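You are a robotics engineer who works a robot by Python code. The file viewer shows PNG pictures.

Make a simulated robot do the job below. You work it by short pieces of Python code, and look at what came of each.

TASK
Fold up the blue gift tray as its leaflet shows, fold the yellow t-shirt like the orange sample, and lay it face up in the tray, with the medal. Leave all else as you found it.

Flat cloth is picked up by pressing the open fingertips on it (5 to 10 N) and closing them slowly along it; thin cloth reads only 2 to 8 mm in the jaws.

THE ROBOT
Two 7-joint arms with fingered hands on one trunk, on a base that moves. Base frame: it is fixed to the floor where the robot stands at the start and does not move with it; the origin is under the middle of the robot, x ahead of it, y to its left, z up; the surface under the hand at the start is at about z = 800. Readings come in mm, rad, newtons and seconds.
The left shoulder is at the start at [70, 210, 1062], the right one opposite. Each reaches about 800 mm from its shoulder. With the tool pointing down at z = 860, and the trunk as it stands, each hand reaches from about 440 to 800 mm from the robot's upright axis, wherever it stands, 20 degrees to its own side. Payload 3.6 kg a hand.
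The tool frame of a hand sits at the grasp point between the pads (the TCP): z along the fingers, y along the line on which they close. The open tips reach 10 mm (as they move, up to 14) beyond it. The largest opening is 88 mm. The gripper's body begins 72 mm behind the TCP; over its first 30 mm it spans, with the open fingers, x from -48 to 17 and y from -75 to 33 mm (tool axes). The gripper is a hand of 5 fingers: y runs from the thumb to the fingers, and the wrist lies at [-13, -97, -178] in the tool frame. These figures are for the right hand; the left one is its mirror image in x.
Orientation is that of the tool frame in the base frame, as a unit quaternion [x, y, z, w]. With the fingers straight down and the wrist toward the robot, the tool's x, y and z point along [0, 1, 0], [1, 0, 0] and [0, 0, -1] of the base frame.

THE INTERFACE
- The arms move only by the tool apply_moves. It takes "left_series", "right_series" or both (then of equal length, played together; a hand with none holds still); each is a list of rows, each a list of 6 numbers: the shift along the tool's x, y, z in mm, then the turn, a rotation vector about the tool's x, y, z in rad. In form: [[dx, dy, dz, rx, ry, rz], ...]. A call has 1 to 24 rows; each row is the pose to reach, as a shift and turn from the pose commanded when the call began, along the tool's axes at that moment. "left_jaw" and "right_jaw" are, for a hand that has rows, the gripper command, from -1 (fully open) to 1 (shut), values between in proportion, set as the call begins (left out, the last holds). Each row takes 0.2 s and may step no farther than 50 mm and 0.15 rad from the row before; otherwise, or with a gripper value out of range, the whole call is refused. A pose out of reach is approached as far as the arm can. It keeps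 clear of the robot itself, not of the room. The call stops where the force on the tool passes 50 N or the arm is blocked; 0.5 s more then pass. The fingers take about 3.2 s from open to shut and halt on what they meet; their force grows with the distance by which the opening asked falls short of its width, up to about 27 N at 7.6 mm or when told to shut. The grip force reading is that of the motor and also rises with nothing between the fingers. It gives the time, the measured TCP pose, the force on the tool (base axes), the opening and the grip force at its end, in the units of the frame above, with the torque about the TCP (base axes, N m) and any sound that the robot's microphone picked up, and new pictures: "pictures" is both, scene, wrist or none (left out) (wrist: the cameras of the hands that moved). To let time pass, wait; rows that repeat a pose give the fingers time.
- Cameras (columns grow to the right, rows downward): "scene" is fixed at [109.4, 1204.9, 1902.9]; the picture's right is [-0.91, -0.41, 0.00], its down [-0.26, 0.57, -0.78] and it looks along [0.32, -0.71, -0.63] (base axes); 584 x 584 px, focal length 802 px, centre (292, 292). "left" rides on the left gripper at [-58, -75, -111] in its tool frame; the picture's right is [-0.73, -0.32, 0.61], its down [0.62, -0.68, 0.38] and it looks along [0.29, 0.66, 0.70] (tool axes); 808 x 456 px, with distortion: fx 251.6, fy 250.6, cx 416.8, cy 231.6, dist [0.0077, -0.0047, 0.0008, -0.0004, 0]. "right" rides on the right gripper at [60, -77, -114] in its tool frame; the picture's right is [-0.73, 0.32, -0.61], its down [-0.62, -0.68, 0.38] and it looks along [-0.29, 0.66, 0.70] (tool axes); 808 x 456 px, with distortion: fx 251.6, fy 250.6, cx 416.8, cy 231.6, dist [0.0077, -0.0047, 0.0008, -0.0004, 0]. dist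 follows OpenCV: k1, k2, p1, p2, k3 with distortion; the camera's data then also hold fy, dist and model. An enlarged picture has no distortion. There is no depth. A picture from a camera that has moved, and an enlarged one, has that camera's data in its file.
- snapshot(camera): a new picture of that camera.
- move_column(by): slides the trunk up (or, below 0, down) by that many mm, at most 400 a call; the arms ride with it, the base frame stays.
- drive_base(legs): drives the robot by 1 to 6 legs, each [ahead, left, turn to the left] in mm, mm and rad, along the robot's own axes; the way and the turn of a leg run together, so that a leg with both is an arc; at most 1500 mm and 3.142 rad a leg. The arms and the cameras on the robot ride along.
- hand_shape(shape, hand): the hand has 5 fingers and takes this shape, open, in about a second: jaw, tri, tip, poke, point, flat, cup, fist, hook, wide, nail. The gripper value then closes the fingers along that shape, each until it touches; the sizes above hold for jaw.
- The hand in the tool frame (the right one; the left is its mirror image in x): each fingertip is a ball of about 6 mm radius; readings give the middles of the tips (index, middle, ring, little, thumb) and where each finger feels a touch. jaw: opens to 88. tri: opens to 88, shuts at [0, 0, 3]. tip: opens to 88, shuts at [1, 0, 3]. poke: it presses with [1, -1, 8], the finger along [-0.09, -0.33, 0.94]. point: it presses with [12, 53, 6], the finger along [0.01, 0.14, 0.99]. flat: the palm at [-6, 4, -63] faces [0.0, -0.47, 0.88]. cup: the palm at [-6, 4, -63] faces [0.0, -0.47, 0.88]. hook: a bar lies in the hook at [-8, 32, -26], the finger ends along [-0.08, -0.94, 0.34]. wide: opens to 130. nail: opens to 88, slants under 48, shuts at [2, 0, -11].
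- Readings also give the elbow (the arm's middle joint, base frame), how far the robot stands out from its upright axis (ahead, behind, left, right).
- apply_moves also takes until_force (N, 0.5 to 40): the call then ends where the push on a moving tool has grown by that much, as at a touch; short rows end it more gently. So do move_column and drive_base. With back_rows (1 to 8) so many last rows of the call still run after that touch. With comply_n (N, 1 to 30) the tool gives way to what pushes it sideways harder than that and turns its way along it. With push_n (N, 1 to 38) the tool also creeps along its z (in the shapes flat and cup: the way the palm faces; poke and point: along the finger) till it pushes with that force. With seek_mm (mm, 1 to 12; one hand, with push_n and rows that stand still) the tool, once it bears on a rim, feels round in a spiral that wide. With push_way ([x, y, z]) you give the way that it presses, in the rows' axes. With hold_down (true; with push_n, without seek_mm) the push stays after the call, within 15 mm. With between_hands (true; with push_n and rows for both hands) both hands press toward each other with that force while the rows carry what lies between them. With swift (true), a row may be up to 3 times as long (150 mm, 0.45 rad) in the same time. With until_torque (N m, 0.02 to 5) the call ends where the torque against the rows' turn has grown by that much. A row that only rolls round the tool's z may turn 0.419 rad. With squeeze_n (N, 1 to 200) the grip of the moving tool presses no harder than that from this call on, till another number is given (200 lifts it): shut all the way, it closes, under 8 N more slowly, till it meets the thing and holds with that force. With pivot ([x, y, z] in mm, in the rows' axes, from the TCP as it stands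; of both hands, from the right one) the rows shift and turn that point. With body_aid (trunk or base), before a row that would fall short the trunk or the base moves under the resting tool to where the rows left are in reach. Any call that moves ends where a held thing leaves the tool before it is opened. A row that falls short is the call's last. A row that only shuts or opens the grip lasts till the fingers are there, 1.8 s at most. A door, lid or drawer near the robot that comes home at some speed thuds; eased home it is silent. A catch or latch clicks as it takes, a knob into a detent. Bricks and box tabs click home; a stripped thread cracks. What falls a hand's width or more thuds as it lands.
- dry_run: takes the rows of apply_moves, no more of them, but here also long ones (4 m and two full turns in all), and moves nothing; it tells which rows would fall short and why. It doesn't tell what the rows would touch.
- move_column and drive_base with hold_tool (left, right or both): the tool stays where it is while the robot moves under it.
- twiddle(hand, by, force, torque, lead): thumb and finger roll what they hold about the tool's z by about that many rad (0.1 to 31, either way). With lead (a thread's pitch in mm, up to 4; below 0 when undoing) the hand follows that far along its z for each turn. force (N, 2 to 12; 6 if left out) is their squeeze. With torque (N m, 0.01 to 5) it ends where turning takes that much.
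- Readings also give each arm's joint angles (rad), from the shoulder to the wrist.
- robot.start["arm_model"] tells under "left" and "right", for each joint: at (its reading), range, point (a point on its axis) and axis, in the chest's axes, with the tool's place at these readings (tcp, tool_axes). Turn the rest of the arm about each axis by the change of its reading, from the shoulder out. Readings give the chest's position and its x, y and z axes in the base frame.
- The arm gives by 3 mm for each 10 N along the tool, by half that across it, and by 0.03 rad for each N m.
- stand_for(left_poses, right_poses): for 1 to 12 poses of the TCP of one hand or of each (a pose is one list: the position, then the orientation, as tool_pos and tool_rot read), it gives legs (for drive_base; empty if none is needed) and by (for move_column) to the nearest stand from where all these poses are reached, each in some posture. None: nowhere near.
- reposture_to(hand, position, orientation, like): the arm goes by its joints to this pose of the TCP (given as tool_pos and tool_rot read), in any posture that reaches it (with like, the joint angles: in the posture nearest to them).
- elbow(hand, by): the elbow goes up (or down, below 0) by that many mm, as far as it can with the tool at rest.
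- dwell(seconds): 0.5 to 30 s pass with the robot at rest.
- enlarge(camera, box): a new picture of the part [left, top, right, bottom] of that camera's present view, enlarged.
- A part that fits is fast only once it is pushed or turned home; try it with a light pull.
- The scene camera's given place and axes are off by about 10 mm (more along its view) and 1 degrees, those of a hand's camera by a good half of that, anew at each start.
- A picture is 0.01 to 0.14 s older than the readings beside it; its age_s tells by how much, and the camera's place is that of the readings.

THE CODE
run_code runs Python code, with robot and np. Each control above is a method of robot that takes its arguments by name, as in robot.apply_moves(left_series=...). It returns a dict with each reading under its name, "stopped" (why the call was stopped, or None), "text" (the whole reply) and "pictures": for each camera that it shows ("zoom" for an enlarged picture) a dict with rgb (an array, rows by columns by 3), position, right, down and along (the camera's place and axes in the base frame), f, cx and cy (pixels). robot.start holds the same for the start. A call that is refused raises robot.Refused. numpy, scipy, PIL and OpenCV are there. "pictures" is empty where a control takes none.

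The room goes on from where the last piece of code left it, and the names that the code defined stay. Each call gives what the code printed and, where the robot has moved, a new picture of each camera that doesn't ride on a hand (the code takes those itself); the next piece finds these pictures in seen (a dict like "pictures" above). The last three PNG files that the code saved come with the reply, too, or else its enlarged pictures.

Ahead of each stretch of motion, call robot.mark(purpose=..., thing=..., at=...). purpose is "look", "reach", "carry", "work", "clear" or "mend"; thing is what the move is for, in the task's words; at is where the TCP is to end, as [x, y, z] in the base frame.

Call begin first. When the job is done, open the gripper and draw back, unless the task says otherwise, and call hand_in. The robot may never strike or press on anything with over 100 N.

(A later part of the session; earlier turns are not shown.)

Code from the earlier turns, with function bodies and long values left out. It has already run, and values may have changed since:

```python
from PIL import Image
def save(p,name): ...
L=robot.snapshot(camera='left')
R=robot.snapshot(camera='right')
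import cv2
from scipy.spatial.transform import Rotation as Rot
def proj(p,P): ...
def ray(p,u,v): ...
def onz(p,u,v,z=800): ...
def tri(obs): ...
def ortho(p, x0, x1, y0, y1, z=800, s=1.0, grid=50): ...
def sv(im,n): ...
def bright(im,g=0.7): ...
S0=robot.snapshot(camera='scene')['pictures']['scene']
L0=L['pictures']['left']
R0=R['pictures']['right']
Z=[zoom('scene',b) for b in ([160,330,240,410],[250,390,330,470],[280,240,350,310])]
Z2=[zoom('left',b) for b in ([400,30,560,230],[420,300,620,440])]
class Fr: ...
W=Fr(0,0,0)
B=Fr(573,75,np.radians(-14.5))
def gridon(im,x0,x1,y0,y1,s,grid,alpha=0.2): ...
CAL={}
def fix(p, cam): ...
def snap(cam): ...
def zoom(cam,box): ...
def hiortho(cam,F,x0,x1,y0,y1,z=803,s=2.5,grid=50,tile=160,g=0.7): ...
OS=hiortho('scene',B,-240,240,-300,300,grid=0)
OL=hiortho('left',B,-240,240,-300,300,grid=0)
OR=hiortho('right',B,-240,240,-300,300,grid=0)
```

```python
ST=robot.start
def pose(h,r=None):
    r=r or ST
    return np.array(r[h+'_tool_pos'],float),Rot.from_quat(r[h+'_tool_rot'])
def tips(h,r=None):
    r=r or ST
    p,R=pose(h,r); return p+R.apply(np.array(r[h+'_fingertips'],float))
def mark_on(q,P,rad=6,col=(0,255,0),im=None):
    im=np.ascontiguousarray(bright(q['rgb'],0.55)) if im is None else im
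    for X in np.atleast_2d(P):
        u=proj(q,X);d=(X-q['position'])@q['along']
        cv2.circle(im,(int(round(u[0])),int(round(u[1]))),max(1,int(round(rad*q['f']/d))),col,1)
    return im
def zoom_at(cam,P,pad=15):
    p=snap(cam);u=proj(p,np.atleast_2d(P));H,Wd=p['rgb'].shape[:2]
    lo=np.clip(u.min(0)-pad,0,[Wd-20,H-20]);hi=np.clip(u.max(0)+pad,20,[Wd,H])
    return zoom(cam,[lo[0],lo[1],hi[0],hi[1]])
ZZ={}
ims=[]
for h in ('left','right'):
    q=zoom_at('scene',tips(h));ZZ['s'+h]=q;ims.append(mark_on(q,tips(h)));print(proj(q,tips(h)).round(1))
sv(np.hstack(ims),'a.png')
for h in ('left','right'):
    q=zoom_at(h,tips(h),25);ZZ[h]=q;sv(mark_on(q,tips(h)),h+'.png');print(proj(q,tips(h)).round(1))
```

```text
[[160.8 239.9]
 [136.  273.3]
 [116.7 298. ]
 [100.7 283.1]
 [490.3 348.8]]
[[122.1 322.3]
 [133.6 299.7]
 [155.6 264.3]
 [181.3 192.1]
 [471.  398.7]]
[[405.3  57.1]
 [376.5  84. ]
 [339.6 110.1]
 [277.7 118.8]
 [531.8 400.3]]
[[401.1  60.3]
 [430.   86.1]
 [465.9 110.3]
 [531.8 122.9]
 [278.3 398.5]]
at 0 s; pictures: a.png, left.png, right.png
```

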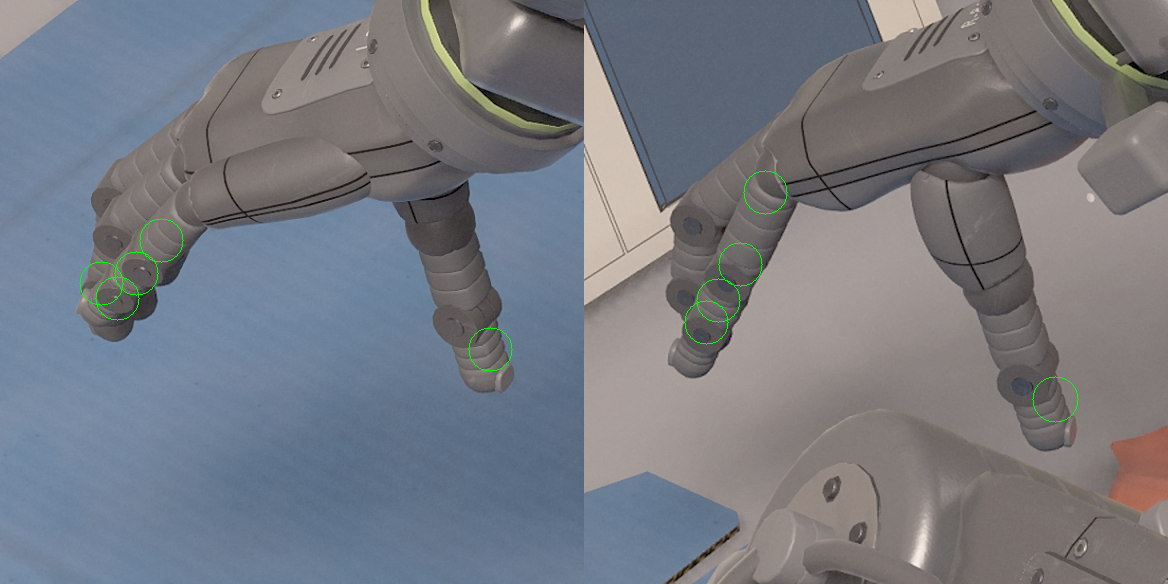

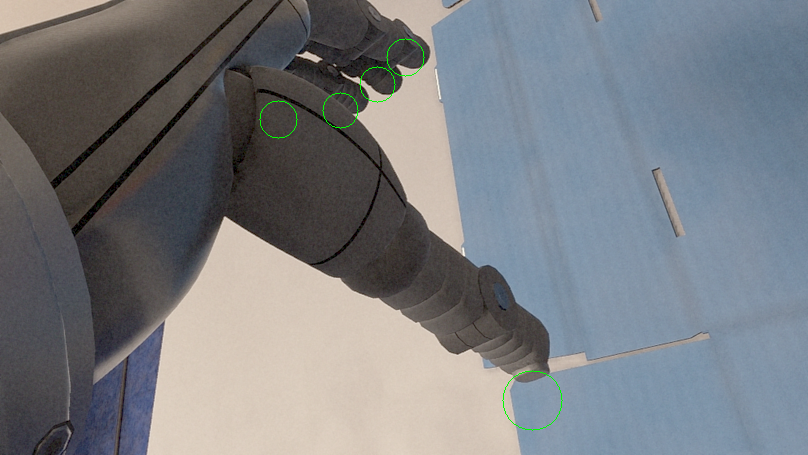

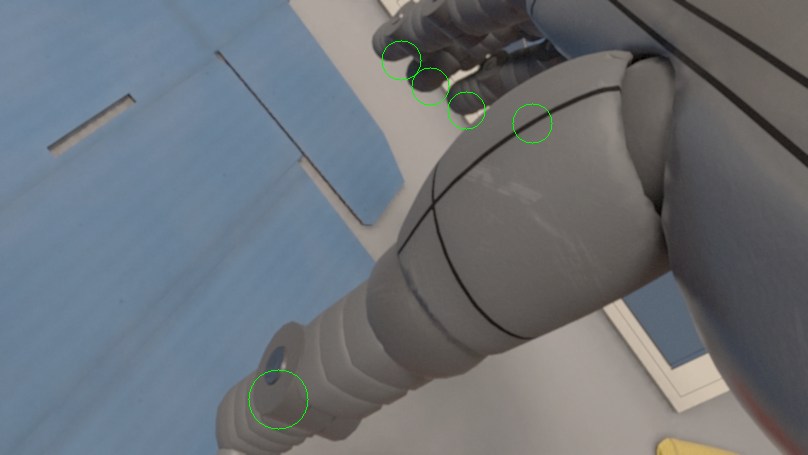

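```python
from scipy.optimize import least_squares
CAL={}
raw={c:snap(c) for c in ('scene','left','right')}
feat={1:dict(scene=(382,171),left=(409,151),right=(362,146)),2:dict(scene=(1075,172),left=(1087,146),right=(1090,149)),
3:dict(scene=(393,418),left=(415,392)),4:dict(scene=(393,507),left=(415,480)),5:dict(scene=(395,762),left=(412,728)),6:dict(scene=(395,852),left=(411,816)),
7:dict(left=(1077,390),right=(1079,409)),8:dict(left=(1076,479),right=(1078,505)),9:dict(scene=(1071,762),right=(1078,772)),
11:dict(scene=(113,215),left=(149,196)),12:dict(scene=(176,190),left=(208,172)),13:dict(scene=(1285,191),right=(1308,168)),14:dict(scene=(1346,215),right=(1374,196)),
15:dict(scene=(116,1057),left=(141,1012)),16:dict(scene=(175,1080),left=(200,1036)),17:dict(scene=(385,1101),left=(400,1057)),18:dict(scene=(79,327),left=(115,304)),19:dict(scene=(80,943),left=(109,903)),
20:dict(scene=(231,309),left=(261,287)),21:dict(scene=(234,961),left=(255,921)),22:dict(scene=(1228,311),right=(1250,294))}
obs=[]
for k,d in feat.items():
    for c,(col,row) in d.items():
        P=B.w([240-row/2.5,300-col/2.5,803]);obs.append((k,c,proj(raw[c],P)))
tobs=[('scene',ZZ['sleft'],tips('left')[4],(487,370)),('scene',ZZ['sleft'],tips('left')[1],(112,320)),('scene',ZZ['sright'],tips('right')[4],(466,428)),('scene',ZZ['sright'],tips('right')[0],(106,356)),
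('left',ZZ['left'],tips('left')[0],(412,52)),('left',ZZ['left'],tips('left')[1],(386,78)),('left',ZZ['left'],tips('left')[2],(350,96)),('left',ZZ['left'],tips('left')[4],(526,354)),
('right',ZZ['right'],tips('right')[0],(391,42)),('right',ZZ['right'],tips('right')[1],(426,74)),('right',ZZ['right'],tips('right')[2],(464,97)),('right',ZZ['right'],tips('right')[4],(245,425))]
keys=list(feat)
def res(x):
    CAL.update(scene=x[0:6],left=x[6:12],right=x[12:18]);z=x[18];pts=x[19:].reshape(-1,2);r=[]
    cams={c:fix(raw[c],c) for c in raw}
    for k,c,uv in obs:
        r+=list((onz(cams[c],uv[0],uv[1],z)[:2]-pts[keys.index(k)])/0.5)
    for c,q,P,uv in tobs:
        q2=fix(q,c);d=(P-q2['position'])@q2['along'];r+=list((proj(q2,P)-uv)*d/q['f']/1.3)
    r+=list(x[0:3]/0.012)+list(x[3:6]/[7,7,12])+list(x[6:9]/0.008)+list(x[9:12]/4)+list(x[12:15]/0.008)+list(x[15:18]/4)+[(z-803)/10]
    return np.array(r)
x0=np.r_[np.zeros(18),803,np.array([onz(raw[c],*uv,803)[:2] for k in keys for (kk,c,uv) in [[o for o in obs if o[0]==k][0]]]).ravel()]
sol=least_squares(res,x0,x_scale=np.r_[np.tile([.01]*3+[5]*3,3),5,np.ones(2*len(keys))]);r=res(sol.x)
print(sol.x[:19].round(4));print(r.round(1))
cov=np.linalg.inv(sol.jac.T@sol.jac);print(np.sqrt(np.diag(cov))[:23].round(3))
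for k,p in zip(keys,sol.x[19:].reshape(-1,2)): print(k,p.round(1),B.l([*p,0])[:2].round(1))
```

```text
[ 7.800000e-03 -5.000000e-04  8.100000e-03  4.045500e+00  2.759700e+00
  1.483370e+01 -1.400000e-03 -7.900000e-03  5.000000e-03  5.422000e-01
  1.787100e+00 -1.651850e+01 -2.500000e-03 -2.200000e-03  8.000000e-04
  3.027200e+00  3.065800e+00  1.122600e+01  8.065269e+02]
[ 0.   0.2 -0.2 -0.1  0.2 -0.1  0.   0.2  0.5 -0.1 -0.5 -0.1 -0.2 -0.4
  0.2  0.4  0.3 -0.1 -0.3  0.1 -0.1 -0.8  0.1  0.8  0.1 -0.8 -0.1  0.8
 -0.3 -0.1  0.3  0.1 -0.  -0.2  0.   0.2  0.4  0.3 -0.4 -0.3  0.2  0.3
 -0.2 -0.3  0.3 -0.6 -0.3  0.6 -0.6 -0.6  0.6  0.6  0.6 -0.  -0.6  0.
 -0.7 -0.1  0.7  0.1  0.2  0.8 -0.2 -0.8 -0.2  0.   0.2 -0.  -0.3  0.4
  0.3 -0.4  0.1  0.3 -0.1 -0.3  0.2  0.  -0.2 -0.  -0.1 -0.4  0.1  0.4
 -0.6  0.9  0.6 -0.9 -0.7  2.   2.7 -2.9 -1.   0.4  0.6 -0.  -0.4  0.3
 -0.5  0.1  0.2  1.7 -0.6 -0.7  0.7  1.1 -0.2  0.2 -0.1  0.8  1.2 -1.6
  0.6 -0.   0.7  0.6  0.4  1.2 -0.2 -1.   0.6  0.1  0.4 -4.1 -0.3 -0.3
  0.1  0.8  0.8  2.8  0.4]
[2.000e-03 2.000e-03 2.000e-03 3.013e+00 3.167e+00 5.755e+00 3.000e-03
 2.000e-03 2.000e-03 7.530e-01 8.020e-01 8.780e-01 4.000e-03 4.000e-03
 2.000e-03 1.009e+00 9.300e-01 1.032e+00 1.084e+00 1.397e+00 8.340e-01
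 1.204e+00 9.610e-01]
1 [778.8 160.1] [177.9 133.9]
2 [ 708.3 -107.4] [ 176.7 -142.7]
3 [682.1 182.2] [ 78.8 131.1]
4 [647.4 191.4] [ 42.9 131.3]
5 [548.9 217.7] [-59.1 132.2]
6 [514.1 227.2] [-95.1 132.6]
7 [613.6 -78.6] [  77.8 -138.6]
8 [578.5 -69.1] [  41.4 -138.2]
9 [480.3 -43.3] [ -60.1 -137.7]
11 [788.9 268.5] [160.5 241.4]
12 [792.1 242. ] [170.3 216.6]
13 [ 680.  -186.1] [ 169. -226.]
14 [ 664.  -207.4] [ 158.8 -250.6]
15 [463.6 355.6] [-176.1  244.3]
16 [448.4 334.9] [-185.7  220.4]
17 [419.3 256.7] [-194.3  137.4]
18 [749.2 293.3] [115.9 255.5]
19 [510.8 357.4] [-130.9  257.8]
20 [740.5 233. ] [122.6 194.9]
21 [488.4 300.4] [-138.3  197. ]
22 [ 639.3 -152. ] [ 121.  -203.2]
at 0 s; pictures: none, as the robot has not moved
```

```python
def res(x):
    CAL.update(scene=x[0:6],left=x[6:12],right=x[12:18]);z=x[18];pts=x[19:].reshape(-1,2);r=[]
    cams={c:fix(raw[c],c) for c in raw}
    for k,c,uv in obs:
        r+=list((onz(cams[c],uv[0],uv[1],z)[:2]-pts[keys.index(k)])/0.3)
    for c,q,P,uv in tobs:
        q2=fix(q,c);d=(P-q2['position'])@q2['along'];r+=list((proj(q2,P)-uv)*d/q['f']/1.5)
    r+=list(x[0:3]/0.012)+list(x[3:6]/[7,7,20])+list(x[6:9]/0.008)+list(x[9:12]/[4,4,12])+list(x[12:15]/0.008)+list(x[15:18]/[4,4,12])+[(z-803)/10]
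    return np.array(r)
sol=least_squares(res,sol.x,x_scale=np.r_[np.tile([.01]*3+[5]*3,3),5,np.ones(2*len(keys))]);r=res(sol.x)
np.set_printoptions(suppress=True,linewidth=160)
print(sol.x[:19].round(4))
PT={k:p for k,p in zip(keys,sol.x[19:].reshape(-1,2))}
c=(PT[3]+PT[4]+PT[5]+PT[6])/4; e=(PT[3]+PT[4]-PT[5]-PT[6]); e2=PT[1]-PT[2]
print(np.degrees(np.arctan2(e[1],e[0])),np.degrees(np.arctan2(e2[1],e2[0]))-90)
a=(np.arctan2(e[1],e[0])+np.arctan2(e2[1],e2[0])-np.pi/2)/2
c=(PT[3]+PT[4]+PT[5]+PT[6])/4*0.5+(PT[8]+PT[9])/2*0.5
B=Fr(c[0],c[1],a);print(c,np.degrees(a))
for k in keys: print(k,B.l([*PT[k],0])[:2].round(1))
print('robot',B.l([0,0,0]))
sv(hiortho('scene',B,-260,340,-1100,-230,z=805,s=1.7,tile=200),'a.png')
sv(hiortho('scene',B,-260,500,-450,650,z=805,s=1.3,tile=250),'b.png')
```

```text
[  0.0065  -0.0016   0.0073   5.5718   0.6944  10.1987  -0.0038  -0.0104   0.0051   1.0652   1.1384 -17.4992   0.0002  -0.0001   0.0006   2.5225   3.6299
  11.3888 806.2088]
-14.857684119047901 -14.747689359326955
[563.92089089  74.21250283] -14.802686739187427
1 [186.3 138.6]
2 [ 186.5 -138.5]
3 [ 87. 135.]
4 [ 51. 135.]
5 [-51.3 135.1]
6 [-87.4 135.2]
7 [  87.4 -135.1]
8 [  51.  -134.9]
9 [ -50.6 -135.2]
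11 [168.3 246.3]
12 [178.2 221.4]
13 [ 179.4 -222. ]
14 [ 169.3 -246.8]
15 [-169.5  246.8]
16 [-178.9  222.7]
17 [-187.   139.3]
18 [123.4 260.1]
19 [-124.2  260.7]
20 [130.5 199.3]
21 [-131.2  199.6]
22 [ 131.2 -199.5]
robot [-526.24451755 -215.82625998    0.        ]
at 0 s; pictures: a.png, b.png
```

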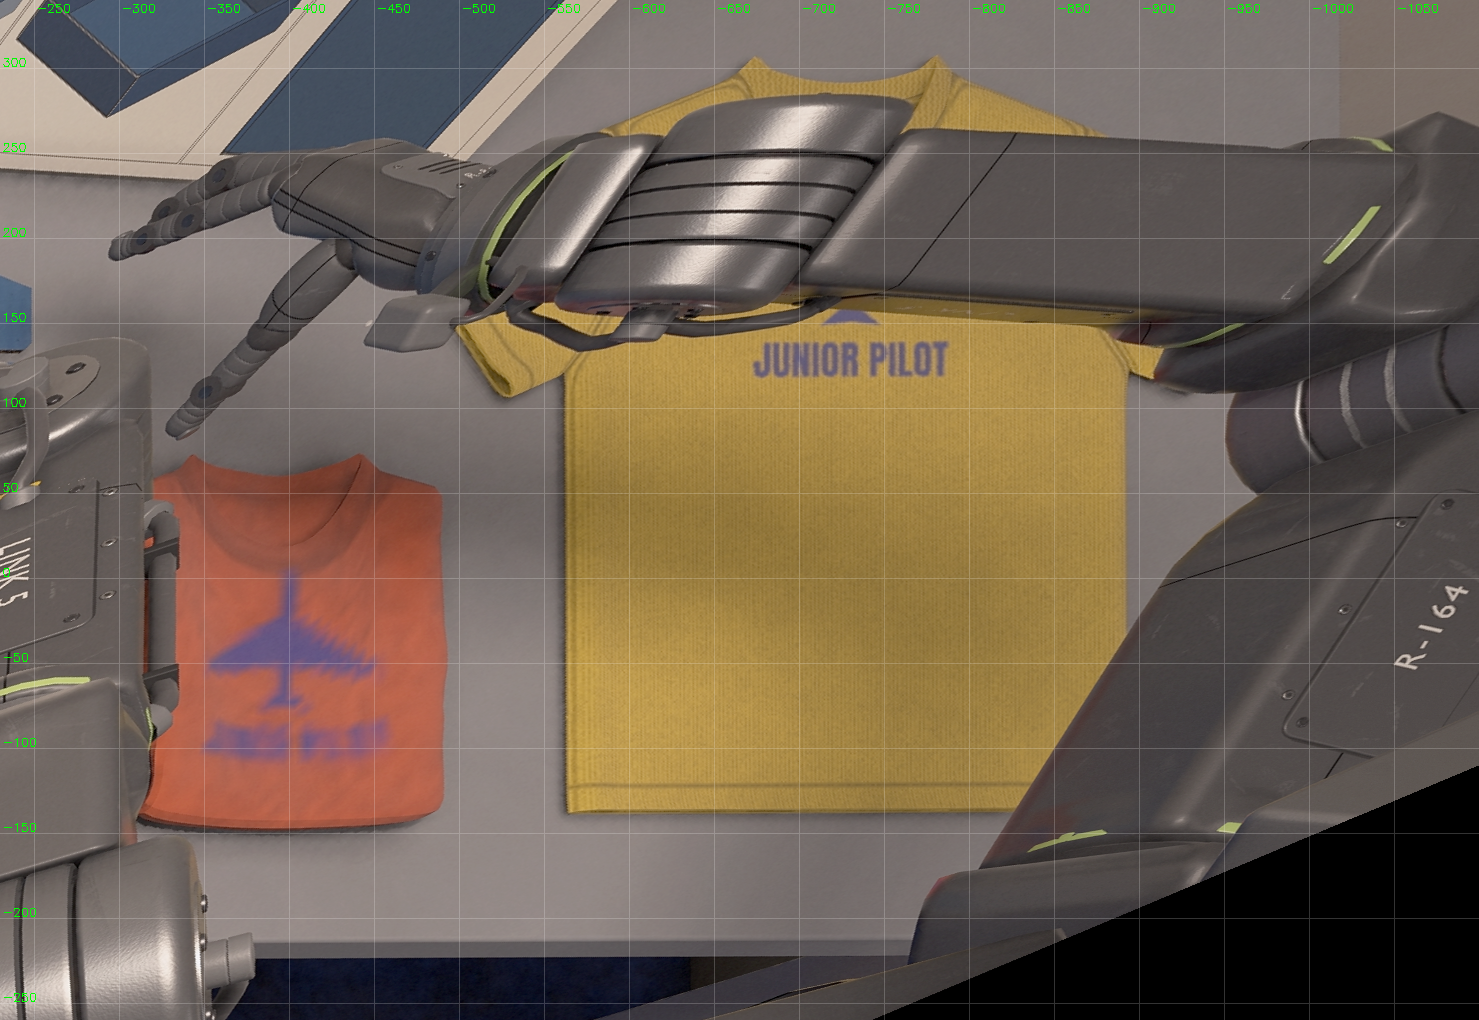

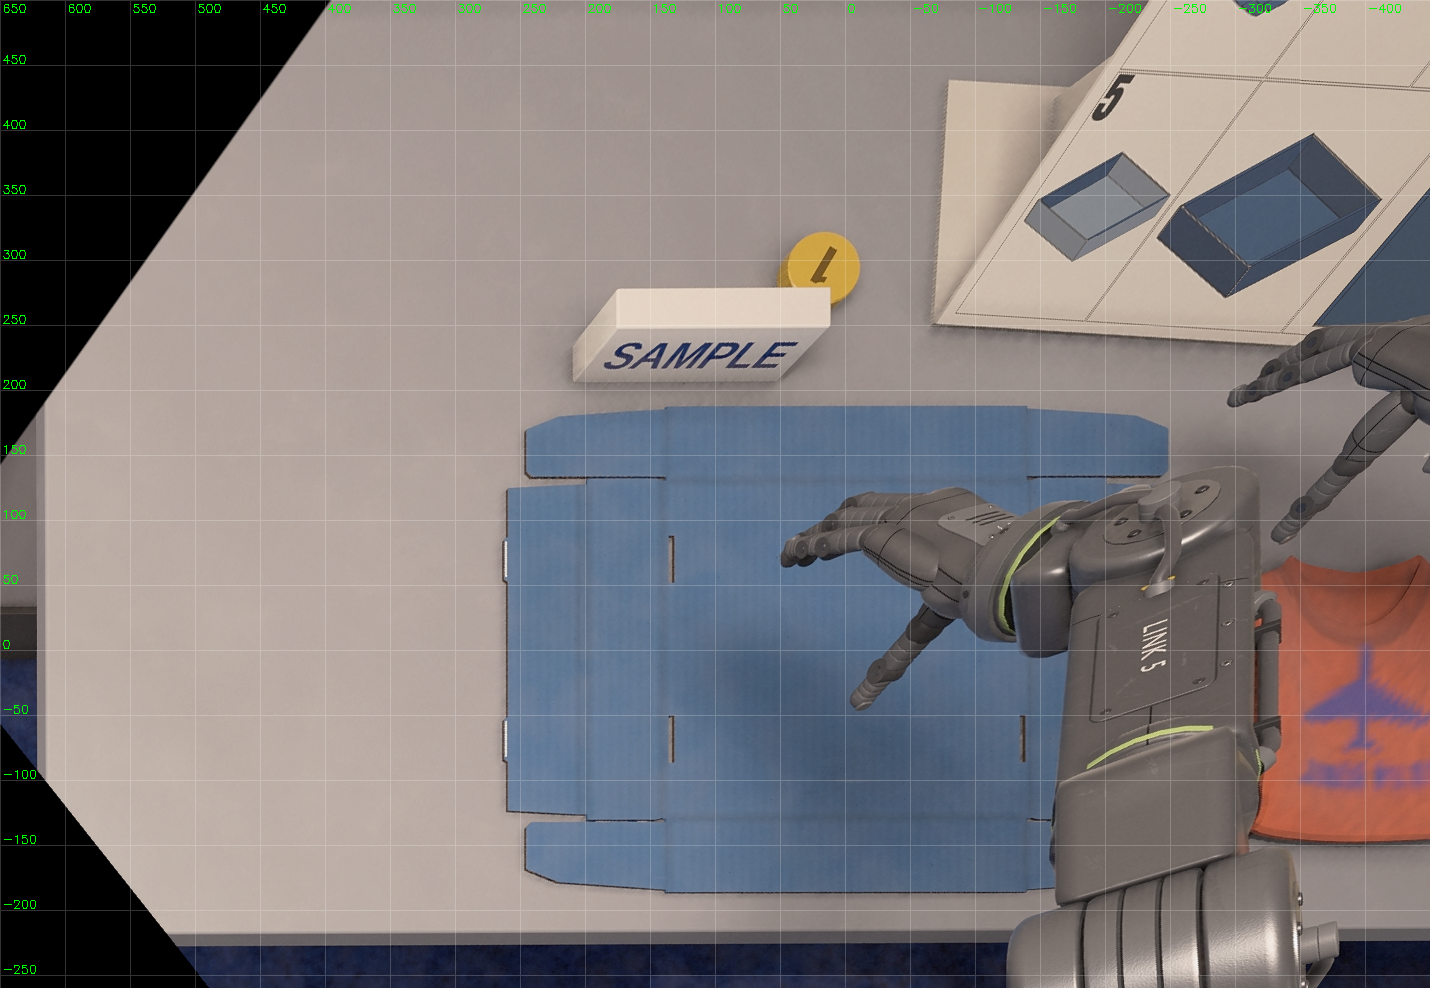

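```python
AM=robot.start['arm_model']
def fk(h,q):
    m=AM[h];Rm=np.eye(3);t=np.zeros(3);pts=[];axs=[]
    for i in range(7):
        a=np.array(m['axis'][i],float);a/=np.linalg.norm(a);p=np.array(m['point'][i],float)
        pts.append(Rm@p+t);axs.append(Rm@a)
        th=q[i]-m['at'][i];K=np.array([[0,-a[2],a[1]],[a[2],0,-a[0]],[-a[1],a[0],0]]);Ri=np.eye(3)+np.sin(th)*K+(1-np.cos(th))*K@K
        t=Rm@(p-Ri@p)+t;Rm=Rm@Ri
    return Rm@np.array(m['tcp'])+t,Rm@np.array(m['tool_axes']).T,np.array(pts),np.array(axs)
def ik(h,p,R,q0,it=60):
    rg=np.array(AM[h]['range']);q=np.array(q0,float)
    for k in range(it):
        P,Rm,pts,axs=fk(h,q);e=np.r_[(p-P)/300,Rot.from_matrix(R@Rm.T).as_rotvec()]
        if np.linalg.norm(e)<2e-3: return q,True
        J=np.vstack([np.cross(axs,P-pts).T/300,axs.T])
        dq=J.T@np.linalg.solve(J@J.T+0.003*np.eye(6),e)
        bad=((q+dq<rg[:,0]+.02)|(q+dq>rg[:,1]-.02))
        if bad.any():
            J2=J*(~bad);dq=J2.T@np.linalg.solve(J2@J2.T+0.003*np.eye(6),e)
        dq*=min(1,0.4/max(1e-9,np.abs(dq).max()));q=np.clip(q+dq,rg[:,0]+.02,rg[:,1]-.02)
    return q,False
RD=Rot.from_matrix(np.array([[0,1,0],[1,0,0],[0,0,-1.]]).T)
def ori(yaw=0,pitch=0,roll=0,F=None):
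    # yaw: heading of the tool's y in frame F; pitch>0: fingers side lower than thumb; roll about tool y
    F=F or B
    return Rot.from_rotvec([0,0,F.a+np.radians(yaw)])*RD*Rot.from_rotvec([np.radians(pitch),0,0])*Rot.from_rotvec([0,np.radians(roll),0])
print(ori(0,10,0,W).apply([0,1,0]),ori(0,0,10,W).apply([1,0,0]))
rng=np.random.default_rng(0)
def reach(h,pB,R,stand,n=6,F=None):
    F=F or B
    # stand: x,y,heading(deg) in F, chest z
    C=Fr(*F.w([stand[0],stand[1],0])[:2],F.a+np.radians(stand[2]))
    p=C.l(F.w(pB))-[0,0,stand[3]];Rm=C.R.T@R.as_matrix();out=[]
    rg=np.array(AM[h]['range'])
    for k in range(n):
        q0=np.array(AM[h]['at']) if k==0 else (np.array(AM['left' if h=='right' else 'right']['at'])*[1,1,-1,1,-1,1,-1] if k==1 else rng.uniform(rg[:,0],rg[:,1]))
        q,ok=ik(h,p,Rm,np.clip(q0,rg[:,0],rg[:,1]))
        if ok: out.append((k,round(float(np.minimum(q-rg[:,0],rg[:,1]-q).min()),2),fk(h,q)[2][3].round(0).tolist()))
    return out
for st in ([-520,0,0,1062],[-520,0,0,1200],[-560,0,0,1150]):
    print(st)
    for name,h,p,R in (('far R','right',[160,-20,812],ori(15,10)),('far L','left',[160,20,812],ori(-15,10)),('near R','right',[-160,-60,812],ori(0,-10)),('near R30','right',[-165,-60,812],ori(30,-10)),('near R180','right',[-160,-60,812],ori(160,10)),
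        ('end L','left',[0,235,812],ori(-90,-10)),('end L45','left',[0,235,812],ori(-60,-10)),('hold L','left',[0,80,812],ori(-30,0))):
        print('  ',name,reach(h,p,R,st)[:3])
```

```text
[ 0.98480775  0.         -0.17364818] [0.         0.98480775 0.17364818]
[-520, 0, 0, 1062]
   far R [(0, 0.33, [375.0, -201.0, -13.0])]
   far L [(4, 0.33, [374.0, 203.0, -25.0])]
   near R []
   near R30 []
   near R180 [(3, 0.19, [346.0, -338.0, 29.0])]
   end L []
   end L45 [(0, 0.04, [243.0, 454.0, 65.0]), (1, 0.02, [354.0, 165.0, 104.0]), (2, 0.4, [199.0, 463.0, -117.0])]
   hold L [(4, 0.24, [325.0, 353.0, 89.0])]
[-520, 0, 0, 1200]
   far R []
   far L []
   near R [(4, 0.28, [-31.0, -184.0, -291.0])]
   near R30 []
   near R180 [(5, 0.18, [369.0, -269.0, 11.0])]
   end L [(3, 0.05, [246.0, 387.0, -178.0]), (5, 0.46, [294.0, 408.0, -66.0])]
   end L45 []
   hold L []
[-560, 0, 0, 1150]
   far R []
   far L []
   near R [(0, 0.02, [371.0, -224.0, 51.0]), (2, 0.1, [25.0, -167.0, -302.0]), (4, 0.1, [24.0, -164.0, -301.0])]
   near R30 [(5, 0.21, [232.0, -420.0, -155.0])]
   near R180 []
   end L [(3, 0.16, [291.0, 393.0, -105.0])]
   end L45 [(1, 0.03, [373.0, 172.0, 9.0]), (3, 0.69, [264.0, 443.0, -46.0]), (5, 0.74, [247.0, 445.0, -87.0])]
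   hold L [(3, 0.58, [314.0, 369.0, -93.0])]
at 0 s; pictures: none, as the robot has not moved
```

```python
def rotm(a,th):
    K=np.array([[0,-a[2],a[1]],[a[2],0,-a[0]],[-a[1],a[0],0]]);return np.eye(3)+np.sin(th)*K+(1-np.cos(th))*K@K
def sub1(a,u,v):
    u=u-a*(a@u);v=v-a*(a@v);return np.arctan2(a@np.cross(u,v),u@v)
def dec3(A,R):
    a,b,c=A;v=R@c;ab=a@b
    al=(ab*(b@c)-a@v)/(ab*ab-1);be=(ab*(a@v)-b@c)/(ab*ab-1);cr=np.cross(a,b)
    g2=(1-al*al-be*be-2*al*be*ab)/(cr@cr)
    if g2<0: return []
    out=[]
    for s in (1,-1):
        z=al*a+be*b+s*np.sqrt(g2)*cr;t2=sub1(b,c,z);t1=sub1(a,z,v)
        Rr=(rotm(a,t1)@rotm(b,t2)).T@R;out.append(np.array([t1,t2,sub1(c,b,Rr@b)]))
    return out
def wrapq(q,rg):
    mid=rg.mean(1);return (q-mid+np.pi)%(2*np.pi)-np.pi+mid
def ikall(h,p,R,n=36):
    m=AM[h];A=np.array(m['axis'],float);A/=np.linalg.norm(A,axis=1)[:,None];P=np.array(m['point'],float);rg=np.array(m['range']);at=np.array(m['at'])
    S,E,Wr=P[1],P[3],P[5];R0=np.array(m['tool_axes']).T;Rt=R@R0.T;w=p+Rt@(Wr-np.array(m['tcp']));d=np.linalg.norm(w-S)
    ths=np.linspace(rg[3,0],rg[3,1],60)-at[3];ds=np.array([np.linalg.norm(rotm(A[3],t)@(Wr-E)+E-S) for t in ths]);k=ds.argmax()
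    if d>ds[k] or d<ds[-1]: return [],d
    t4=np.interp(-d,-ds[k:],ths[k:]);R4=rotm(A[3],t4);v=R4@(Wr-E)+E-S;u=(w-S)/d;v/=np.linalg.norm(v)
    ax=np.cross(v,u);Ra=rotm(ax/np.linalg.norm(ax),np.arccos(np.clip(v@u,-1,1)));out=[]
    for ps in np.arange(n)*2*np.pi/n:
        Rs=rotm(u,ps)@Ra
        for a in dec3(A[:3],Rs):
            qa=wrapq(a+at[:3],rg[:3])
            if (qa<rg[:3,0]).any() or (qa>rg[:3,1]).any(): continue
            for b in dec3(A[4:],(Rs@R4).T@Rt):
                q=np.r_[qa,t4+at[3],wrapq(b+at[4:],rg[4:])];mg=np.minimum(q-rg[:,0],rg[:,1]-q).min()
                if mg>0: out.append((mg,q,S+Rs@(E-S)))
    return out,d
def reach(h,pB,R,stand,F=None):
    F=F or B
    C=Fr(*F.w([stand[0],stand[1],0])[:2],F.a+np.radians(stand[2]))
    p=C.l(F.w(pB))-[0,0,stand[3]];o,d=ikall(h,p,C.R.T@R.as_matrix());s='d%d'%d
    sg=1 if h=='left' else -1
    for br in (1,-1):
        c=[x for x in o if x[1][5]*br>0 and x[2][1]*sg>200 and x[2][2]+stand[3]>900]
        if c:
            b=max(c,key=lambda x:x[0]);s+=' | w%+d m%.2f q%s e%s'%(br,b[0],b[1].round(1),b[2].round(0))
    return s
for st in ([-520,0,0,1062],[-520,0,0,1150],[-560,0,0,1062]):
    print(st)
    for name,h,p,R in (('far R','right',[160,-20,812],ori(15,10)),('far L','left',[160,20,812],ori(-15,10)),('near R','right',[-160,-60,812],ori(0,-10)),('near R30','right',[-165,-60,812],ori(30,-10)),('near R90','right',[-165,-60,812],ori(90,0)),('near R180','right',[-160,-60,812],ori(160,10)),
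        ('near L','left',[-160,60,812],ori(0,-10)),('end L','left',[0,235,812],ori(-90,-10)),('end R','right',[0,-235,812],ori(90,-10)),('end L45','left',[0,235,812],ori(-60,-10)),('hold L','left',[0,80,812],ori(-30,0)),('hold L90','left',[0,80,812],ori(-90,0))):
        print('  ',name,reach(h,p,R,st))
```

```text
[-520, 0, 0, 1062]
   far R d580 | w+1 m0.33 q[ 1.5  0.1 -1.8  0.7 -1.6  1.  -2.7] e[ 375. -201.  -15.] | w-1 m0.44 q[ 1.5  0.1 -1.8  0.7  1.5 -1.   0.5] e[ 375. -201.  -15.]
   far L d579 | w+1 m0.33 q[ 1.5  0.1 -1.7  0.7 -1.7  1.  -2.7] e[374. 202. -22.] | w-1 m0.40 q[ 1.5  0.1 -1.7  0.7  1.4 -1.   0.5] e[374. 202. -22.]
   near R d235
   near R30 d220
   near R90 d313 | w+1 m0.20 q[ 1.9  0.8 -2.2  2.2 -1.4  0.5  2.8] e[ 297. -405.   66.] | w-1 m0.28 q[ 1.7  0.8 -2.   2.2  1.6 -0.6 -0.3] e[ 290. -422.   26.]
   near R180 d388 | w+1 m0.35 q[ 2.   0.4 -2.2  1.9 -0.8  1.   1.4] e[ 344. -307.   94.] | w-1 m0.35 q[ 2.   0.4 -2.2  1.9  2.3 -1.  -1.7] e[ 344. -307.   94.]
   near L d234
   end L d498 | w+1 m0.38 q[ 1.7  0.9 -2.   1.4 -0.5  1.   1.6] e[270. 442.   8.] | w-1 m0.31 q[ 1.5  1.  -1.8  1.4  2.4 -1.1 -1.5] e[262. 447. -20.]
   end R d497 | w+1 m0.40 q[ 1.7  0.9 -2.1  1.4 -0.5  1.   1.5] e[ 272. -440.   16.] | w-1 m0.34 q[ 1.5  1.  -1.8  1.4  2.5 -1.1 -1.5] e[ 264. -447.  -11.]
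   end L45 d434 | w+1 m0.69 q[ 1.6  1.1 -1.9  1.7 -1.   0.6  2.3] e[219. 478.  -6.] | w-1 m0.69 q[ 1.3  1.2 -1.5  1.7  2.  -0.7 -0.8] e[210. 480. -41.]
   hold L d388 | w+1 m0.58 q[ 1.7  0.7 -2.   1.9 -2.1  0.8 -2.2] e[318. 388.  20.] | w-1 m0.58 q[ 1.7  0.7 -2.   1.9  1.  -0.8  1. ] e[318. 388.  20.]
   hold L90 d472 | w+1 m0.56 q[ 1.6  0.6 -1.9  1.5 -1.   0.9  2.2] e[329. 372.   6.] | w-1 m0.56 q[ 1.6  0.6 -1.9  1.5  2.2 -0.9 -1. ] e[329. 372.   6.]
[-520, 0, 0, 1150]
   far R d595
   far L d595
   near R d281
   near R30 d269 | w-1 m0.10 q[ 1.4  0.7 -2.3  2.4 -0.  -1.2  1.7] e[ 313. -389.  -50.]
   near R90 d344 | w+1 m0.31 q[ 0.7  0.8 -1.1  2.1 -1.9  1.1  2.6] e[ 222. -410. -176.] | w-1 m0.40 q[ 1.5  0.8 -2.1  2.1  1.4 -0.5 -0.3] e[ 301. -409.  -28.]
   near R180 d411 | w+1 m0.38 q[ 1.6  0.4 -2.1  1.8 -1.1  1.   1.5] e[ 357. -315.   -1.] | w-1 m0.38 q[ 1.6  0.4 -2.1  1.8  2.  -1.  -1.7] e[ 357. -315.   -1.]
   near L d281
   end L d521 | w+1 m0.45 q[ 1.5  0.8 -2.1  1.2 -0.4  1.   1.3] e[290. 421. -28.] | w-1 m0.35 q[ 1.2  0.9 -1.6  1.2  2.4 -1.1 -1.6] e[269. 431. -74.]
   end R d521 | w+1 m0.44 q[ 1.4  0.9 -2.   1.2 -0.5  1.   1.4] e[ 284. -426.  -38.] | w-1 m0.39 q[ 1.3  0.9 -1.7  1.2  2.5 -1.  -1.6] e[ 274. -431.  -62.]
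   end L45 d461 | w+1 m0.88 q[ 1.2  1.1 -1.7  1.6 -1.   0.5  2.1] e[227. 466. -60.] | w-1 m0.77 q[ 1.   1.1 -1.3  1.6  1.9 -0.6 -0.9] e[213. 465. -91.]
   hold L d414 | w+1 m0.48 q[ 1.4  0.7 -1.9  1.8 -2.4  0.7 -2.1] e[321. 379. -43.] | w-1 m0.64 q[ 1.4  0.7 -1.9  1.8  0.8 -0.7  1. ] e[321. 379. -43.]
   hold L90 d493 | w+1 m0.63 q[ 1.4  0.6 -1.8  1.4 -1.1  0.8  2.1] e[331. 360. -53.] | w-1 m0.63 q[ 1.4  0.6 -1.8  1.4  2.1 -0.8 -1.1] e[331. 360. -53.]
[-560, 0, 0, 1062]
   far R d618
   far L d618
   near R d265 | w+1 m0.09 q[ 2.1  0.1 -2.5  2.4 -2.5  1.2 -0.5] e[ 336. -227.  149.] | w-1 m0.09 q[ 2.1  0.1 -2.5  2.4  0.7 -1.2  2.6] e[ 336. -227.  149.]
   near R30 d254 | w+1 m0.05 q[ 1.7  0.8 -2.1  2.5 -2.8  1.1 -1.6] e[ 305. -406.   15.] | w-1 m0.05 q[ 1.7  0.8 -2.1  2.5  0.4 -1.1  1.6] e[ 305. -406.   15.]
   near R90 d352 | w+1 m0.37 q[ 1.9  0.7 -2.2  2.1 -1.2  0.5  2.6] e[ 305. -397.   60.] | w-1 m0.43 q[ 1.7  0.8 -2.   2.1  1.8 -0.6 -0.5] e[ 299. -412.   21.]
   near R180 d426 | w+1 m0.31 q[ 1.9  0.4 -2.2  1.8 -0.8  1.1  1.3] e[ 350. -299.   84.] | w-1 m0.31 q[ 1.9  0.4 -2.2  1.8  2.4 -1.1 -1.8] e[ 350. -299.   84.]
   near L d264 | w+1 m0.09 q[ 2.1  0.1 -2.5  2.4 -2.5  1.2 -0.5] e[336. 226. 149.] | w-1 m0.09 q[ 2.1  0.1 -2.5  2.4  0.7 -1.2  2.6] e[336. 226. 149.]
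   end L d535 | w+1 m0.31 q[ 1.7  0.8 -2.2  1.1 -0.3  1.1  1.4] e[304. 406.  16.] | w-1 m0.24 q[ 1.6  0.8 -1.9  1.1  2.6 -1.1 -1.6] e[298. 414.  -5.]
   end R d535 | w+1 m0.32 q[ 1.7  0.8 -2.2  1.1 -0.3  1.1  1.4] e[ 306. -403.   22.] | w-1 m0.23 q[ 1.5  0.8 -1.8  1.1  2.5 -1.2 -1.6] e[ 294. -418.  -21.]
   end L45 d471 | w+1 m0.74 q[ 1.5  1.  -1.8  1.5 -0.9  0.7  2.2] e[247. 459. -14.] | w-1 m0.64 q[ 1.5  1.  -1.8  1.5  2.2 -0.7 -0.9] e[247. 459. -14.]
   hold L d427 | w+1 m0.64 q[ 1.7  0.6 -1.9  1.8 -2.   0.8 -2.3] e[328. 372.  15.] | w-1 m0.64 q[ 1.7  0.6 -1.9  1.8  1.1 -0.8  0.8] e[328. 372.  15.]
   hold L90 d511 | w+1 m0.52 q[ 1.7  0.5 -2.   1.3 -0.7  0.9  2. ] e[347. 337.  24.] | w-1 m0.48 q[ 1.6  0.5 -1.8  1.3  2.2 -0.9 -1.1] e[344. 345.  -2.]
at 0 s; pictures: none, as the robot has not moved
```

```python
from scipy.spatial.transform import Slerp
ST=robot.start
def upd(r):
    global ST
    d=dict(ST);d.update({k:v for k,v in r.items()});ST=d;return r
def cmdpose(h):
    p,R=pose(h);F=np.array(ST[h+'_ft_force'],float)
    if np.linalg.norm(F)>2.5:
        f=R.inv().apply(F);p=p-R.apply(f*[0.15,0.15,0.3])
    return p,R
def jaw(w): return float(np.clip(1-2*w/88.,-1,1))
def dense(h,wps,step=40,rstep=0.13,n=None,start=None):
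    P=[start or cmdpose(h)]+list(wps)
    cost=[max(np.linalg.norm(P[i+1][0]-P[i][0])/(P[i+1][2] if len(P[i+1])>2 else step),(P[i][1].inv()*P[i+1][1]).magnitude()/rstep,1e-3) for i in range(len(P)-1)]
    s=np.r_[0,np.cumsum(cost)];N=n or max(1,int(np.ceil(s[-1]-1e-6)));t=np.minimum(np.arange(1,N+1)*s[-1]/N,s[-1])
    pos=np.stack([np.interp(t,s,[p[0][k] for p in P]) for k in range(3)],1);Rs=Slerp(s,Rot.concatenate([p[1] for p in P]))(t)
    return [(pos[i],Rs[i]) for i in range(N)]
def torows(c,seq): return [[float(v) for v in np.r_[c[1].inv().apply(p-c[0]),(c[1].inv()*R).as_rotvec()]] for p,R in seq]
def rep(hs=('left','right'),F=None):
    F=F or B
    for h in hs:
        p,R=pose(h);M=F.R.T@R.as_matrix()
        print(h[0].upper(),'tcp',F.l(p).round(1),'y',M[:,1].round(2),'z',M[:,2].round(2),'F',(np.array(ST[h+'_ft_force'])@F.R).round(1),'w',ST[h+'_grip_width'],'g',ST[h+'_grip_force'],'q',np.round(ST[h+'_joint angles'],2))
def extra(r):
    for ln in r['text'].split('\n'):
        k=ln.split(':')[0]
        if not (k.startswith('left_') or k.startswith('right_') or k in ('time_s','trunk travel left (down, up)','robot x, y, heading','stands out','chest position','chest axes')) or 'touch' in k: print('  >',ln)
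def go(L=None,R=None,lj=None,rj=None,step=40,rstep=0.13,hold=0,dry=False,raw=False,quiet=False,**kw):
    W_={h:w for h,w in (('left',L),('right',R)) if w is not None}
    if raw: seq=W_
    else:
        N=max(len(dense(h,w,step,rstep)) for h,w in W_.items());seq={h:dense(h,w,step,rstep,N) for h,w in W_.items()}
    seq={h:list(s)+[s[-1]]*hold for h,s in seq.items()};N=len(next(iter(seq.values())))
    c={h:cmdpose(h) for h in seq}
    if dry:
        idx=np.unique(np.linspace(0,N-1,min(N,24)).round().astype(int))
        r=robot.dry_run(**{h+'_series':torows(c[h],[s[i] for i in idx]) for h,s in seq.items()});print('dry',N,r['text']);return r
    parts=np.array_split(np.arange(N),int(np.ceil(N/24)))
    for k,ix in enumerate(parts):
        a={h+'_series':torows(c[h],[s[i] for i in ix]) for h,s in seq.items()}
        if k==0:
            if lj is not None: a['left_jaw']=lj
            if rj is not None: a['right_jaw']=rj
        r=upd(robot.apply_moves(**a,**kw));c={h:s[ix[-1]] for h,s in seq.items()}
        if not quiet or r['stopped']: extra(r)
        if r['stopped']: print('STOPPED',r['stopped']);break
    if not quiet: rep(tuple(seq))
    return r
def P_(x,y,z,yaw=0,pitch=0,roll=0,F=None,step=None):
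    F=F or B
    t=(F.w([x,y,z]),ori(yaw,pitch,roll,F));return t+(step,) if step else t
def at(tip,x,y,z,yaw=0,pitch=0,roll=0,F=None,step=None):
    # pose that puts the tool point 'tip' at x,y,z
    F=F or B
    R=ori(yaw,pitch,roll,F);t=(F.w([x,y,z])-R.apply(tip),R);return t+(step,) if step else t
def mk(purpose,thing,p): robot.mark(purpose=purpose,thing=thing,at=[float(v) for v in (p[0] if isinstance(p,tuple) else p)])
def leg_to(x,y,hd,F=None):
    F=F or B
    rx,ry,ra=ST['robot x, y, heading'];T=F.w([x,y,0]);d=Fr(rx,ry,ra).l(T)[:2];th=F.a+np.radians(hd)-ra
    V=np.eye(2) if abs(th)<1e-6 else np.array([[np.sin(th),-(1-np.cos(th))],[1-np.cos(th),np.sin(th)]])/th
    return [float(v) for v in np.r_[np.linalg.solve(V,d),th]]
def base():
    rx,ry,ra=ST['robot x, y, heading'];print('base',B.l([rx,ry,0])[:2].round(1),round(np.degrees(ra-B.a),1),'chest z',ST['chest position'][2],'t',ST['time_s'])
for st in ([-600,0,0,1062],[-620,0,0,1062]):
    for name,h,p,R in (('near R','right',[-170,-50,812],ori(0,-10)),('near R up','right',[-90,-50,860],ori(0,-10)),('hold L','left',[20,50,812],ori(-60,0))):
        print('  ',name,reach(h,p,R,st))
leg=leg_to(-615,0,0);print(leg)
mk('reach','blue gift tray',B.w([-45,-128,915]))
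r=upd(robot.drive_base(legs=[leg]));extra(r);base();rep()
r=upd(robot.hand_shape(shape='nail',hand='right'));extra(r);print(ST['right_fingertips'],ST['right_grip_width'])
```

```text
near R d293 | w+1 m0.16 q[ 2.   0.2 -2.4  2.3 -2.5  1.3 -0.8] e[ 347. -262.  118.] | w-1 m0.16 q[ 2.   0.2 -2.4  2.3  0.7 -1.3  2.4] e[ 347. -262.  118.]
   near R up d352 | w+1 m0.27 q[ 2.   0.4 -2.2  2.1 -2.3  1.1 -1.2] e[ 338. -307.  110.] | w-1 m0.27 q[ 2.   0.4 -2.2  2.1  0.8 -1.1  2. ] e[ 338. -307.  110.]
   hold L d525 | w+1 m0.37 q[ 1.7  0.4 -2.   1.2 -1.   0.6  2.6] e[359. 305.  21.] | w-1 m0.70 q[ 1.6  0.4 -1.8  1.2  1.9 -0.7 -0.4] e[357. 314.  -3.]
   near R d310 | w+1 m0.19 q[ 2.   0.2 -2.4  2.3 -2.5  1.2 -0.8] e[ 347. -267.  117.] | w-1 m0.19 q[ 2.   0.2 -2.4  2.3  0.7 -1.2  2.3] e[ 347. -267.  117.]
   near R up d370 | w+1 m0.31 q[ 2.   0.4 -2.2  2.  -2.3  1.1 -1.2] e[ 340. -306.  107.] | w-1 m0.31 q[ 2.   0.4 -2.2  2.   0.8 -1.1  1.9] e[ 340. -306.  107.]
   hold L d544 | w+1 m0.47 q[ 1.7  0.3 -2.   1.1 -0.9  0.7  2.5] e[365. 289.  12.] | w-1 m0.66 q[ 1.6  0.4 -1.8  1.1  2.  -0.8 -0.5] e[363. 296.  -8.]
[-59.11270452633116, 226.0939565507551, -0.2553556217401237]
base [-615.8    4.7] -0.0 chest z 1061.7 t 2.2
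L tcp [-104.1  255.5  974.7] y [ 1.  0. -0.] z [-0. -0. -1.] F [ 0.2 -0.  -0.4] w 87.7 g 0.1 q [-0.46  2.31  0.49  2.06  1.52 -0.79  1.08]
R tcp [ -45.2 -120.9  915.4] y [ 1. -0. -0.] z [-0. -0. -1.] F [ 0.2  0.1 -0.1] w 87.7 g 0.0 q [ 1.88  0.7  -1.86  1.84 -1.99  1.18 -1.87]
[[0.0, 47.4, 1.9], [-7.5, -1.9, -38.1], [-20.6, -5.5, -40.7], [-31.1, -6.7, -45.7], [0.3, -49.5, 1.3]] 86.0
at 3 s; pictures: scene
```

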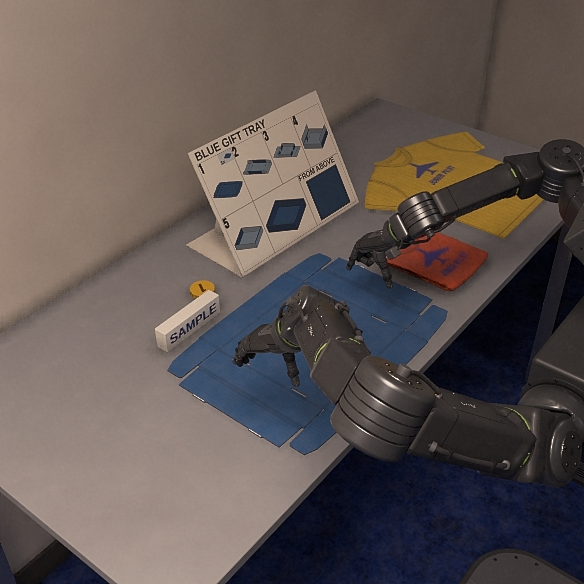

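```python
B0=Fr(B.o[0],B.o[1],B.a)
sv(hiortho('scene',B,-260,340,-1100,-230,z=805,s=1.7,tile=200),'a.png')
def blank_lines():
    Ls=[]
    for sx in (1,-1):
        for sy in (1,-1):
            Ls.append([(0,260.4*sy),(123.8*sx,260.4*sy),(127*sx,199.5*sy),(131*sx,199.5*sy),(131*sx,141*sy)])
            Ls.append([(186.6*sx,0),(186.6*sx,139*sy),(184.5*sx,139*sy),(179*sx,222*sy),(169*sx,246.6*sy),(136*sx,246.6*sy),(132.5*sx,243*sy),(132.5*sx,139*sy)])
            Ls.append([(51*sx,135*sy),(87*sx,135*sy)])
    return [np.array([[x,y,806.2] for x,y in l]) for l in Ls]
def overlay(p,lines,F=None,g=0.7,up=1,col=(0,255,0)):
    F=F or B
    im=bright(p['rgb'],g)
    if up!=1: im=cv2.resize(im,None,fx=up,fy=up,interpolation=cv2.INTER_CUBIC)
    im=np.ascontiguousarray(im)
    for l in lines:
        l=np.asarray(l,float);d=np.vstack([np.linspace(l[i],l[i+1],12) for i in range(len(l)-1)]);Pw=F.w(d)
        ok=(Pw-p['position'])@p['along']>20;u=(proj(p,Pw)+.5)*up-.5
        for i in range(len(u)-1):
            if ok[i] and ok[i+1] and np.abs(u[i:i+2]).max()<5000: cv2.line(im,tuple(np.round(u[i]*8).astype(int).tolist()),tuple(np.round(u[i+1]*8).astype(int).tolist()),col,1,cv2.LINE_AA,3)
    return im
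sv(np.vstack([overlay(snap('left'),blank_lines(),up=1.5),overlay(snap('right'),blank_lines(),up=1.5)]),'b.png')
def tips(h,r=None):
    r=r or ST
    p,R=pose(h,r); return p+R.apply(np.array(r[h+'_fingertips'],float))
def pose(h,r=None):
    r=r or ST
    return np.array(r[h+'_tool_pos'],float),Rot.from_quat(r[h+'_tool_rot'])
sv(np.hstack([mark_on(zoom_at('scene',tips(h)),tips(h)) for h in ('left','right')]),'c.png')
```

```text
at 3 s; pictures: a.png, b.png, c.png
```

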